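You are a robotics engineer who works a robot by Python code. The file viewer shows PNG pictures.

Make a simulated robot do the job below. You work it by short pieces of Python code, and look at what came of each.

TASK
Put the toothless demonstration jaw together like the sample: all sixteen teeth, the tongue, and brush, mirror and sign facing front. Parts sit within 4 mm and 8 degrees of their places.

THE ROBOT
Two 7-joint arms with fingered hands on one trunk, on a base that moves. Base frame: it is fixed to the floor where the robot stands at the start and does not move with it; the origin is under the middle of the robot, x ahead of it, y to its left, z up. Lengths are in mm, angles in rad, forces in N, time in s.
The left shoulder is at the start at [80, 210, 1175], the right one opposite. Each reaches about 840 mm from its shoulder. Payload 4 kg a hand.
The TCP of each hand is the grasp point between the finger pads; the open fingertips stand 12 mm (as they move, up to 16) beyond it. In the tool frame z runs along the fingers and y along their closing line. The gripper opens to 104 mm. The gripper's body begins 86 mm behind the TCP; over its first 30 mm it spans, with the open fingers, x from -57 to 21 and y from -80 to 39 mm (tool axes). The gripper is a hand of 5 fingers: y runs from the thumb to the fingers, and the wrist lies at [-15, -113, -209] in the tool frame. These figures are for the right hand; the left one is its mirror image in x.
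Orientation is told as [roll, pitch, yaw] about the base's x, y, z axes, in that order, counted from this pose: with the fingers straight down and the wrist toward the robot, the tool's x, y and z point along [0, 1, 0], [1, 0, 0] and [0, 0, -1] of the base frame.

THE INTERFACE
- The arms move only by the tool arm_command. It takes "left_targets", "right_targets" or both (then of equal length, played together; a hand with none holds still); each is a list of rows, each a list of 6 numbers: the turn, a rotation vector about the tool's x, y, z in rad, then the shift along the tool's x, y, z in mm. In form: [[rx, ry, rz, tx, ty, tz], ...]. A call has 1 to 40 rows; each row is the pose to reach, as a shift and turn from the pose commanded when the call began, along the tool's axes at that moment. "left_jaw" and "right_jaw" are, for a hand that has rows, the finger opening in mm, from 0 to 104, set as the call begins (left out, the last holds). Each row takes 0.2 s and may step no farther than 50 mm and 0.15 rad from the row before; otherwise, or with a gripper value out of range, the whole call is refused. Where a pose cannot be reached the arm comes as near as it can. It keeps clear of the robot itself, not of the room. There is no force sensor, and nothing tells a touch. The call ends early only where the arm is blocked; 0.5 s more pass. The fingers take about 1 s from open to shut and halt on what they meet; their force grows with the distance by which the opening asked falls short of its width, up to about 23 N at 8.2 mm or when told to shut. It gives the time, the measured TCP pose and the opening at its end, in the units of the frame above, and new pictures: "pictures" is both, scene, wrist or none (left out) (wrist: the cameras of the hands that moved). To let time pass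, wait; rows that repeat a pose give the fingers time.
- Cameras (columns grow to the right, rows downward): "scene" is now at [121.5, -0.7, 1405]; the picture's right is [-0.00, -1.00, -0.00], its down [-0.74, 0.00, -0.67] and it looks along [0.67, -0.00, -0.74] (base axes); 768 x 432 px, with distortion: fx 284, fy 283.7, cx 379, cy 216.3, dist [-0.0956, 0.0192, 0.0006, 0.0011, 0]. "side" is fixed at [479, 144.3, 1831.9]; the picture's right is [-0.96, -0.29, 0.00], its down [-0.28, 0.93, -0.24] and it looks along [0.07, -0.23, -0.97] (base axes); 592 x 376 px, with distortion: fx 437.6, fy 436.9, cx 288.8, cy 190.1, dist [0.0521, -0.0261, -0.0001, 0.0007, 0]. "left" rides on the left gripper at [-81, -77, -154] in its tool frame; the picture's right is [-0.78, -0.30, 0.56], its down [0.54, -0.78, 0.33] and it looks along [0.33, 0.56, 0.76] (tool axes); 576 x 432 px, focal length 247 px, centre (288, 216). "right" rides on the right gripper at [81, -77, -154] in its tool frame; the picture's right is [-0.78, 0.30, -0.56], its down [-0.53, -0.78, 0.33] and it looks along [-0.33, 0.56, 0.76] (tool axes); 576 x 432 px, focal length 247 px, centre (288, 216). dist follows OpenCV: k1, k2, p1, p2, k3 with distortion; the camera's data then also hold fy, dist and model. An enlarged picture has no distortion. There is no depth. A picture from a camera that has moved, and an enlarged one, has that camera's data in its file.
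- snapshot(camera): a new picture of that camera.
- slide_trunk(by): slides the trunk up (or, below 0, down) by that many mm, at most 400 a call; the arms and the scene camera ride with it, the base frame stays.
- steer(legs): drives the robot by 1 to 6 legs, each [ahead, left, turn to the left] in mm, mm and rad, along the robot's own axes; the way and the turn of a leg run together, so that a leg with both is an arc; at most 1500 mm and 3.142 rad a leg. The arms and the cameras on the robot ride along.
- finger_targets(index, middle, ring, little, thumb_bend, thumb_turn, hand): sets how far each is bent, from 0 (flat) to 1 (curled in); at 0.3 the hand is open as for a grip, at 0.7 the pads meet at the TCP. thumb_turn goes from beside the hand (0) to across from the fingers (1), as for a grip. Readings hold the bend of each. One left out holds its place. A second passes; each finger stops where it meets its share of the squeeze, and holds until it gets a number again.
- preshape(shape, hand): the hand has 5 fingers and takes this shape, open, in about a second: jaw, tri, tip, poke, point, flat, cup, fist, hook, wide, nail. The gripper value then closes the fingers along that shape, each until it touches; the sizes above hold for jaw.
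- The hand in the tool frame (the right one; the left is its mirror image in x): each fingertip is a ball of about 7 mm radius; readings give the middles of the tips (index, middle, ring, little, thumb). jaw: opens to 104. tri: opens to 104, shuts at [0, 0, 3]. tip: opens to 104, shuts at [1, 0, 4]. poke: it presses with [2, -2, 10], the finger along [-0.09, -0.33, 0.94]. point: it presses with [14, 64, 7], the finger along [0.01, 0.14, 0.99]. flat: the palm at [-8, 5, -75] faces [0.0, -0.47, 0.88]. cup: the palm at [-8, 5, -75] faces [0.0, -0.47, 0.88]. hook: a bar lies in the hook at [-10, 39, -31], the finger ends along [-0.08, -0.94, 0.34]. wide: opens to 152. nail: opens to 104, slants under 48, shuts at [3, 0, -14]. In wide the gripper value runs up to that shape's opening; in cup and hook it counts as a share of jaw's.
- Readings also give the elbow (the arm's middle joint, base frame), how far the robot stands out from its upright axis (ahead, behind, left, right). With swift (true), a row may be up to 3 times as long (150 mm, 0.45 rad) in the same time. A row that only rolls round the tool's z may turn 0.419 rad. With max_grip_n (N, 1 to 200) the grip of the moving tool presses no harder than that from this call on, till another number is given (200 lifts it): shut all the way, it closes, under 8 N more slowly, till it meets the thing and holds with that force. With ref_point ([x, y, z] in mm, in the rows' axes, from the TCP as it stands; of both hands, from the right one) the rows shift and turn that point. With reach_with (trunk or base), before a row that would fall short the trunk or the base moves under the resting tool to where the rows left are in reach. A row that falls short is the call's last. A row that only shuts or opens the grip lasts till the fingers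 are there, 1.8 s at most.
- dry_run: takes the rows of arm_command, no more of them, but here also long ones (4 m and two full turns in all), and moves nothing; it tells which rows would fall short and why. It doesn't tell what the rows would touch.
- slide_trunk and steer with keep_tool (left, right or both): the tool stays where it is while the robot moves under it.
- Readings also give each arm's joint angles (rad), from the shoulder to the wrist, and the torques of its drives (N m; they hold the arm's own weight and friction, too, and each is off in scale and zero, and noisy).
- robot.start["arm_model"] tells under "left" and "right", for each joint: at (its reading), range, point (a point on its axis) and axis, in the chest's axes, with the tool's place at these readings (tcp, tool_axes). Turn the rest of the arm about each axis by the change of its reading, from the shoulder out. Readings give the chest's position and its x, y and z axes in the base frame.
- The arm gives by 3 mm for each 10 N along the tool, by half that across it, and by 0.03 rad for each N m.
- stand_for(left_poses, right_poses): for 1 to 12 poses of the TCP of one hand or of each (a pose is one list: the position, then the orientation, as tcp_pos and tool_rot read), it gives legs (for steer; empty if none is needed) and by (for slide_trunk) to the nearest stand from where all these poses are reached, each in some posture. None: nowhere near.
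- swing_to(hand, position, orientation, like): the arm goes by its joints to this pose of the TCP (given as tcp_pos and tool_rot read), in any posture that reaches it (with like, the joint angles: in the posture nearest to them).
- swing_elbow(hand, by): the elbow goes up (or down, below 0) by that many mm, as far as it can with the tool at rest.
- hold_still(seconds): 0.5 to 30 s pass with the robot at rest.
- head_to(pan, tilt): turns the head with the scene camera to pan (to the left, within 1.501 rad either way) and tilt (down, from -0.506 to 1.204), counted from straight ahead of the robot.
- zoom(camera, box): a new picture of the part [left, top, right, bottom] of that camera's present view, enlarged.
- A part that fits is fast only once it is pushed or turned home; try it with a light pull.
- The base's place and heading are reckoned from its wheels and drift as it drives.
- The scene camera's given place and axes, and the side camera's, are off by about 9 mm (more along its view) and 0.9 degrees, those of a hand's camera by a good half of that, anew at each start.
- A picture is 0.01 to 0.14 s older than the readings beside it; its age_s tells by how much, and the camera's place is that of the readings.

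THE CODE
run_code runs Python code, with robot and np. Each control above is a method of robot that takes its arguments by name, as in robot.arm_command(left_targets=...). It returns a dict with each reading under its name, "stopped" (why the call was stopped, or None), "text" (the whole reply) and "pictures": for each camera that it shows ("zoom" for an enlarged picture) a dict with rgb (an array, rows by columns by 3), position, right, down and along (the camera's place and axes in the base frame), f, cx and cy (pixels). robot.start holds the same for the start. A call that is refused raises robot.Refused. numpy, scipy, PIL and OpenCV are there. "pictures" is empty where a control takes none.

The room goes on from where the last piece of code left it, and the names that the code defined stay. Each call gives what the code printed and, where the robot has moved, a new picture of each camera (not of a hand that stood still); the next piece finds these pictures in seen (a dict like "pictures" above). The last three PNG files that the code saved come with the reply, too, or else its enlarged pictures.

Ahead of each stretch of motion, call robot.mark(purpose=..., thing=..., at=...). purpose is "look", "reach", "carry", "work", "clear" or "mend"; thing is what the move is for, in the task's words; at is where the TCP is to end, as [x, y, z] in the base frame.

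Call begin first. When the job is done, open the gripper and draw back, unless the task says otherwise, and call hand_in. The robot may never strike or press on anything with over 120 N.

Request:
begin()

```text
The code runs in /workdir/runs/start0.
time_s: 0.0
left_tcp_pos: [546.1, 230.9, 1138.3]
left_tool_rot: [0.001, 0.002, 0.0]
left_finger_gap: 103.8
left_shape: jaw
left_bend: [0.3, 0.3, 0.3, 0.3, 0.3, 0.97]
left_fingertips: [[-6.2, 58.0, 2.5], [10.3, 59.2, 4.3], [28.1, 59.9, -0.6], [43.3, 58.2, -19.2], [0.4, -59.4, 2.1]]
left_joint angles: [0.52, 1.344, -0.532, 1.592, 0.717, -2.016, 0.403]
left_joint torques: [-0.17, 13.01, 2.45, 1.28, -0.19, 0.65, 0.02]
left_elbow: [324.7, 360.8, 1092.2]
right_tcp_pos: [500.5, -317.8, 1112.3]
right_tool_rot: [-0.001, 0.001, 0.0]
right_finger_gap: 103.4
right_shape: jaw
right_bend: [0.3, 0.3, 0.3, 0.3, 0.3, 0.97]
right_fingertips: [[6.1, 58.4, 3.7], [-10.6, 59.1, 4.0], [-28.0, 59.6, 0.4], [-43.0, 57.5, -18.5], [-0.7, -59.3, 1.5]]
right_joint angles: [0.798, 1.227, -0.499, 1.731, 0.838, -2.016, 0.257]
right_joint torques: [-1.28, 16.95, 3.54, 1.24, -0.32, 0.75, -0.02]
right_elbow: [266.1, -417.9, 1057.4]
trunk travel left (down, up): [-550.0, 290.0]
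robot x, y, heading: [1.0, 2.2, -0.002]
stands out: [622.0, 270.0, 434.0, 486.0]
chest position: [2.5, -0.5, 1173.5]
chest axes: [[1.0, 0.0, -0.0029], [0.0, 1.0, 0.0003], [0.0029, -0.0003, 1.0]]
head pan, tilt: [-0.003, 0.836]
at 0 s; pictures: scene, right, left, side
```

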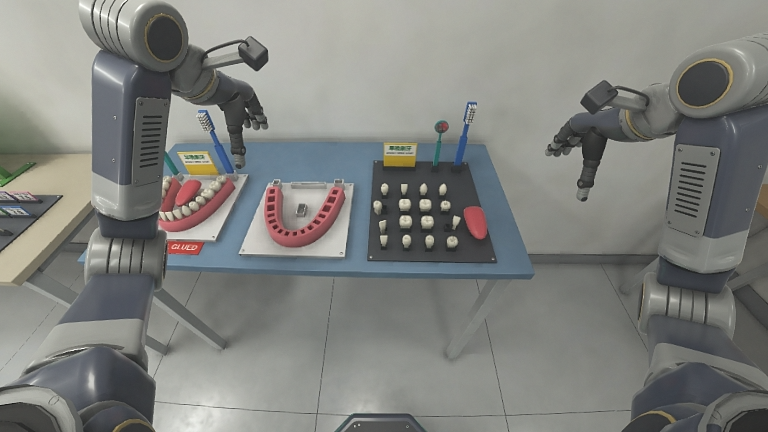

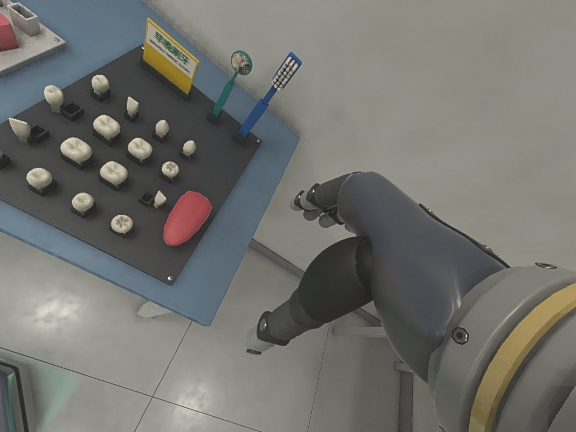

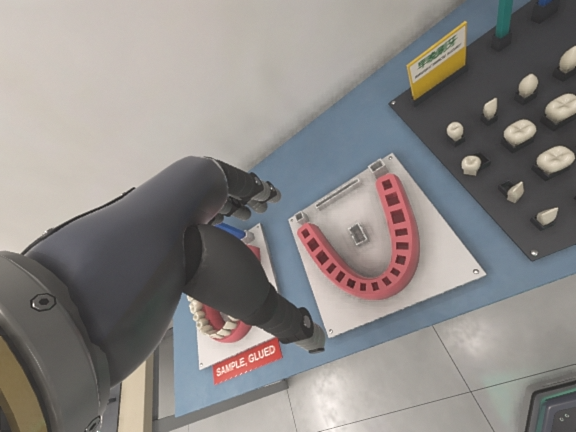

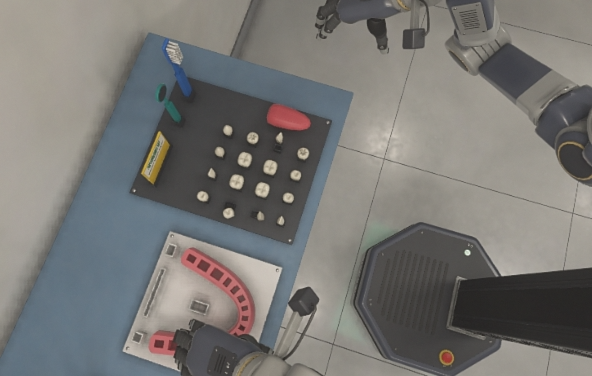

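```python
import numpy as np, cv2
from PIL import Image
print(robot.start.keys())
print(robot.start['arm_model'])
for k,v in robot.start['pictures'].items():
    print(k,{a:b for a,b in v.items() if a!='rgb'})
z=robot.zoom(camera='scene',box=[140,90,268,262]); print({a:b for a,b in z['pictures']['zoom'].items() if a!='rgb'},z['pictures']['zoom']['rgb'].shape)
z=robot.zoom(camera='scene',box=[230,160,370,265])
z=robot.zoom(camera='scene',box=[360,90,520,270])
```

```text
dict_keys(['stopped', 'text', 'time_s', 'left_tcp_pos', 'left_tool_rot', 'left_finger_gap', 'left_shape', 'left_bend', 'left_fingertips', 'left_joint angles', 'left_joint torques', 'left_elbow', 'right_tcp_pos', 'right_tool_rot', 'right_finger_gap', 'right_shape', 'right_bend', 'right_fingertips', 'right_joint angles', 'right_joint torques', 'right_elbow', 'trunk travel left (down, up)', 'robot x, y, heading', 'stands out', 'chest position', 'chest axes', 'head pan, tilt', 'pictures', 'arm_model'])
{'left': {'at': [0.52046, 1.34478, -0.53267, 1.59139, 0.71803, -2.01568, 0.40369], 'range': [[-1.8675, 1.8675], [-1.15192, 2.16421], [-2.56563, 2.56563], [0.03491, 2.56563], [-2.86234, 2.86234], [-2.00713, 2.00713], [-3.00197, 3.00197]], 'point': [[76.4, 210.3, 70.3], [76.6, 210.3, 0.3], [152.7, 253.9, -19.7], [322.1, 362.6, -83.1], [343.4, 319.0, 2.1], [425.0, 246.7, 174.6], [467.4, 246.7, 118.8]], 'axis': [[-0.0029, 0.0003, 1.0], [0.4973, -0.8676, 0.0017], [-0.8462, -0.4846, 0.2218], [0.331, -0.8041, -0.4938], [-0.4001, 0.3543, -0.8452], [-0.3129, -0.9197, -0.2374], [-0.6053, 0.0005, 0.796]], 'slides': [False, False, False, False, False, False, False], 'tcp': [539.4, 231.6, -34.2], 'tool_axes': [[0.0002, 1.0, -0.0005], [1.0, -0.0002, 0.0044], [0.0044, -0.0005, -1.0]]}, 'right': {'at': [0.79814, 1.22662, -0.49934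, 1.73137, 0.83723, -2.01498, 0.25604], 'range': [[-1.8675, 1.8675], [-1.15192, 2.16421], [-2.56563, 2.56563], [0.03491, 2.56563], [-2.86234, 2.86234], [-2.00713, 2.00713], [-3.00197, 3.00197]], 'point': [[76.4, -209.7, 70.4], [76.6, -209.7, 0.4], [135.8, -270.4, -29.8], [263.1, -414.4, -116.8], [290.1, -379.5, -29.2], [378.8, -332.9, 148.5], [421.2, -332.9, 92.8]], 'axis': [[0.0029, -0.0003, -1.0], [-0.716, -0.6981, -0.0019], [0.6581, -0.6741, -0.3353], [-0.5172, -0.7284, 0.4494], [0.435, 0.2286, 0.871], [0.2012, -0.9675, 0.1534], [0.6056, -0.0002, -0.7958]], 'slides': [False, False, False, False, False, False, False], 'tcp': [493.3, -317.9, -60.2], 'tool_axes': [[0.0003, 1.0, -0.0001], [1.0, -0.0003, 0.0047], [0.0047, -0.0001, -1.0]]}}
scene {'position': array([ 1.215e+02, -7.000e-01,  1.405e+03]), 'right': array([-3.3e-03, -1.0e+00, -3.0e-04]), 'down': array([-0.7442,  0.0027, -0.6679]), 'along': array([ 0.6679, -0.002 , -0.7442]), 'f': 284.0, 'cx': 379.0, 'cy': 216.3, 'fy': 283.7, 'dist': array([-0.0956,  0.0192,  0.0006,  0.0011,  0.    ]), 'model': 'radial', 'age_s': 0.036}
right {'position': array([ 424.2, -238.1, 1265.5]), 'right': array([ 0.2965, -0.7756,  0.5573]), 'down': array([-0.7777, -0.5347, -0.3304]), 'along': array([ 0.5542, -0.3354, -0.7617]), 'f': 246.6, 'cx': 288.0, 'cy': 216.0, 'age_s': 0.041}
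left {'position': array([ 468.5,  151.4, 1292. ]), 'right': array([-0.2978, -0.7755, -0.5566]), 'down': array([-0.7762,  0.5361, -0.3318]), 'along': array([ 0.5558,  0.3333, -0.7616]), 'f': 246.6, 'cx': 288.0, 'cy': 216.0, 'age_s': 0.042}
side {'position': array([ 479. ,  144.3, 1831.9]), 'right': array([-0.9568, -0.2906,  0.    ]), 'down': array([-0.2822,  0.9292, -0.2388]), 'along': array([ 0.0694, -0.2285, -0.9711]), 'f': 437.6, 'cx': 288.8, 'cy': 190.1, 'fy': 436.9, 'dist': array([ 0.0521, -0.0261, -0.0001,  0.0007,  0.    ]), 'model': 'radial', 'age_s': 0.119}
{'position': array([ 1.215e+02, -7.000e-01,  1.405e+03]), 'right': array([-3.3e-03, -1.0e+00, -3.0e-04]), 'down': array([-0.7442,  0.0027, -0.6679]), 'along': array([ 0.6679, -0.002 , -0.7442]), 'f': 660.6, 'cx': 819.1, 'cy': 321.2, 'age_s': 0.036} (435, 768, 3)
at 0 s; pictures: 002_zoom.png, 003_zoom.png, 004_zoom.png
```

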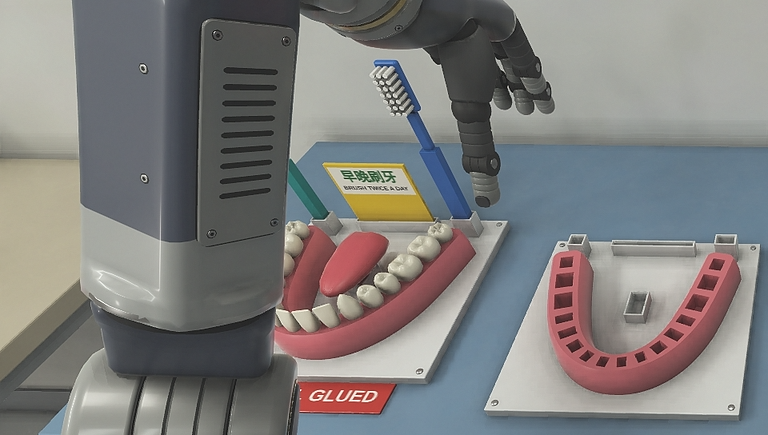

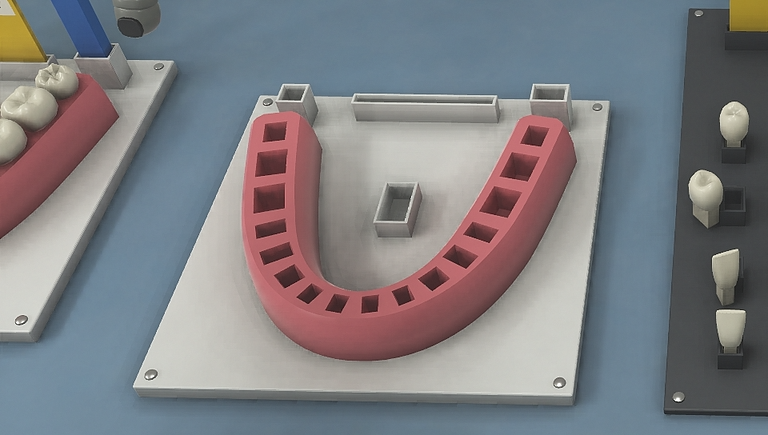

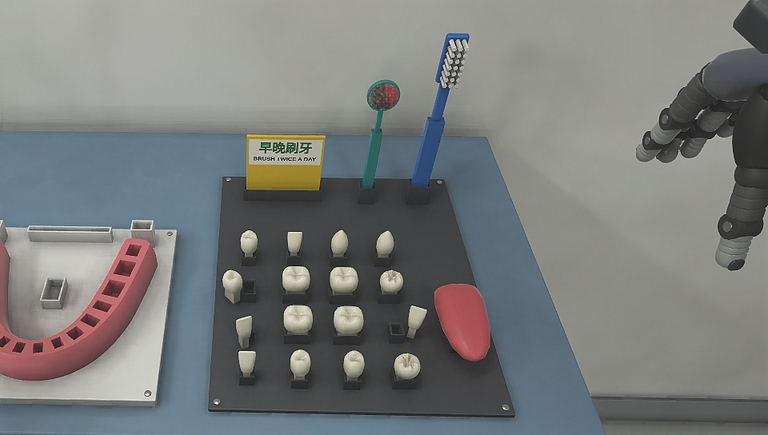

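```python
z=robot.zoom(camera='scene',box=[366,176,494,248+6]); print(z['pictures']['zoom']['f'],z['pictures']['zoom']['rgb'].shape)
z=robot.zoom(camera='side',box=[185,110,320,235]); print(z['pictures']['zoom']['f'],z['pictures']['zoom']['rgb'].shape)
z=robot.zoom(camera='right',box=[0,60,220,250]); print(z['pictures']['zoom']['f'],z['pictures']['zoom']['rgb'].shape)
```

```text
1557.2 (435, 768, 3)
1329.3 (380, 592, 3)
560.7 (432, 576, 3)
at 0 s; pictures: 005_zoom.png, 006_zoom.png, 007_zoom.png
```

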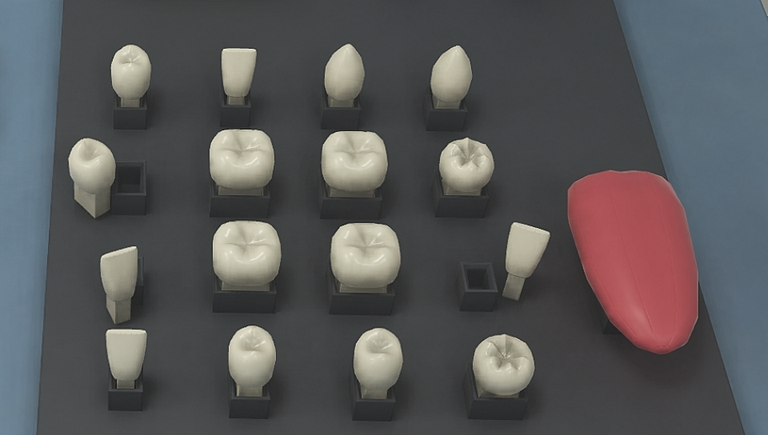

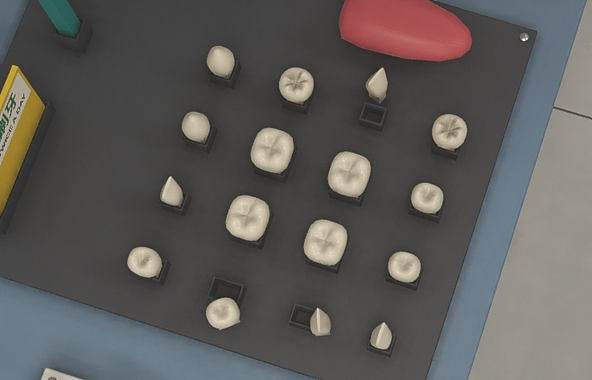

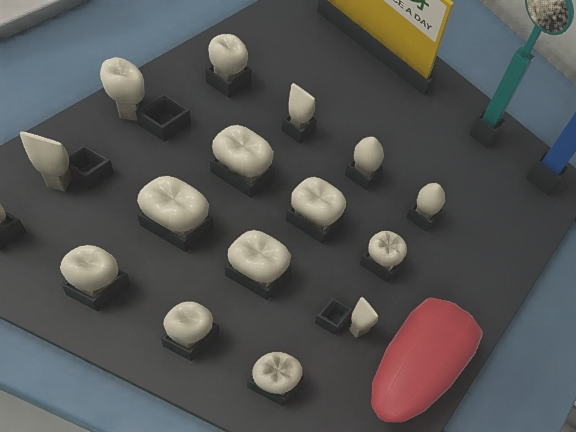

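```python
P={}
def zz(cam,box,name=None):
    z=robot.zoom(camera=cam,box=box)['pictures']['zoom']
    if name: P[name]=z
    return z
zz('scene',[150,160,278,232+10],'samp0')
zz('left',[180,210,310,385],'sampL')
zz('left',[285,150,445,305],'jawL')
for k in P: print(k,P[k]['f'],P[k]['cx'],P[k]['cy'],P[k]['rgb'].shape)
```

```text
samp0 1407.0 1245.4 299.6 (435, 768, 3)
sampL 608.7 394.1 14.8 (432, 576, 3)
jawL 687.3 73.4 183.9 (432, 576, 3)
at 0 s; pictures: 008_zoom.png, 009_zoom.png, 010_zoom.png
```

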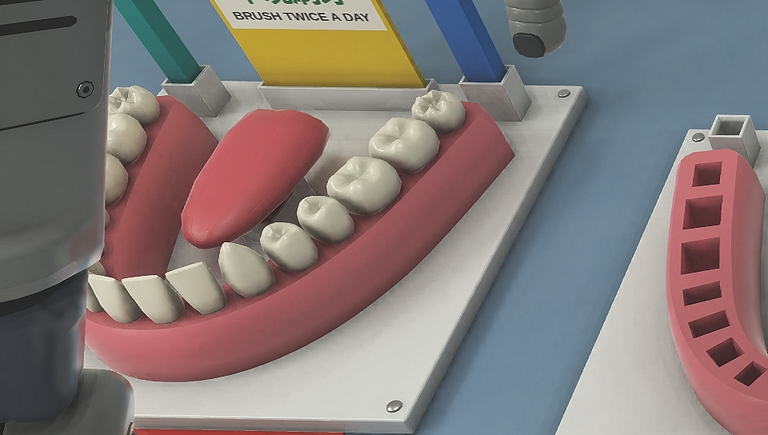

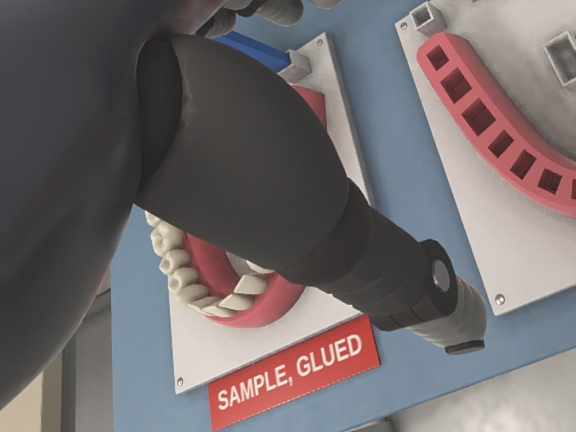

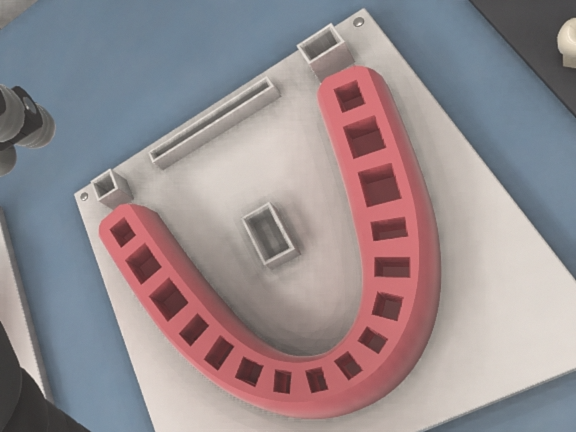

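```python
import time, os, pickle
print(os.getcwd(), os.listdir('.'))
SZ={'scene':(768,432),'side':(592,376),'left':(576,432),'right':(576,432)}
def mosaic(cam,box,mag=6.0):
    W,H=SZ[cam]; tw,th=W/mag,H/mag
    l,t,r,b=box
    nx=max(1,int(np.ceil((r-l-tw)/(tw*0.8)))+1); ny=max(1,int(np.ceil((b-t-th)/(th*0.8)))+1)
    xs=np.linspace(l,max(l,r-tw),nx); ys=np.linspace(t,max(t,b-th),ny)
    tiles=[]
    for y in ys:
        for x in xs:
            x0=min(max(0,x),W-tw); y0=min(max(0,y),H-th)
            tiles.append(robot.zoom(camera=cam,box=[int(round(x0)),int(round(y0)),int(round(x0+tw)),int(round(y0+th))])['pictures']['zoom'])
    f=max(z['f'] for z in tiles)
    x0=min((0-z['cx'])/z['f'] for z in tiles); x1=max((z['rgb'].shape[1]-z['cx'])/z['f'] for z in tiles)
    y0=min((0-z['cy'])/z['f'] for z in tiles); y1=max((z['rgb'].shape[0]-z['cy'])/z['f'] for z in tiles)
    cx,cy=-x0*f,-y0*f; w,h=int((x1-x0)*f),int((y1-y0)*f)
    acc=np.zeros((h,w,3),np.float32); wt=np.zeros((h,w),np.float32)
    for z in tiles:
        s=f/z['f']; M=np.array([[s,0,cx-s*z['cx']],[0,s,cy-s*z['cy']]])
        hh,ww=z['rgb'].shape[:2]
        m=np.minimum.outer(np.minimum(np.arange(hh),np.arange(hh)[::-1]),np.minimum(np.arange(ww),np.arange(ww)[::-1])).astype(np.float32)
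        im=cv2.warpAffine(z['rgb'].astype(np.float32),M,(w,h),flags=cv2.INTER_CUBIC,borderMode=cv2.BORDER_REPLICATE); mm=cv2.warpAffine(m,M,(w,h))
        acc+=im*mm[...,None]; wt+=mm
    out=dict(tiles[0]); out.update(rgb=np.clip(acc/np.maximum(wt,1e-6)[...,None],0,255).astype(np.uint8),f=f,cx=cx,cy=cy,cam=cam)
    return out
def save(im,name): Image.fromarray(im).save(name)
t=time.time()
P['sc']=mosaic('scene',[150,95,520,270])
P['sd']=mosaic('side',[110,25,360,376])
P['r0']=mosaic('right',[0,0,310,300])
P['l0']=mosaic('left',[180,0,576,385])
print(time.time()-t)
for k in ['sc','sd','r0','l0']:
    print(k,P[k]['rgb'].shape,P[k]['f'],P[k]['cx'],P[k]['cy']); save(P[k]['rgb'],k+'.png')
```

```text
/workdir/runs/start0 ['now.json', '.link', '.new', '.mark', '.shown', 'printed.txt', 'pics']
96.01566886901855
sc (1140, 2358, 3) 1689.6 1478.8663499498157 787.4248243559719
sd (2126, 1512, 3) 2659.8 1079.9513949962093 1000.4752293577983
r0 (1800, 1860, 3) 1479.5 1728.0 1296.0
l0 (2310, 2375, 3) 1479.5 648.0 1296.0
at 0 s; pictures: r0.png
```

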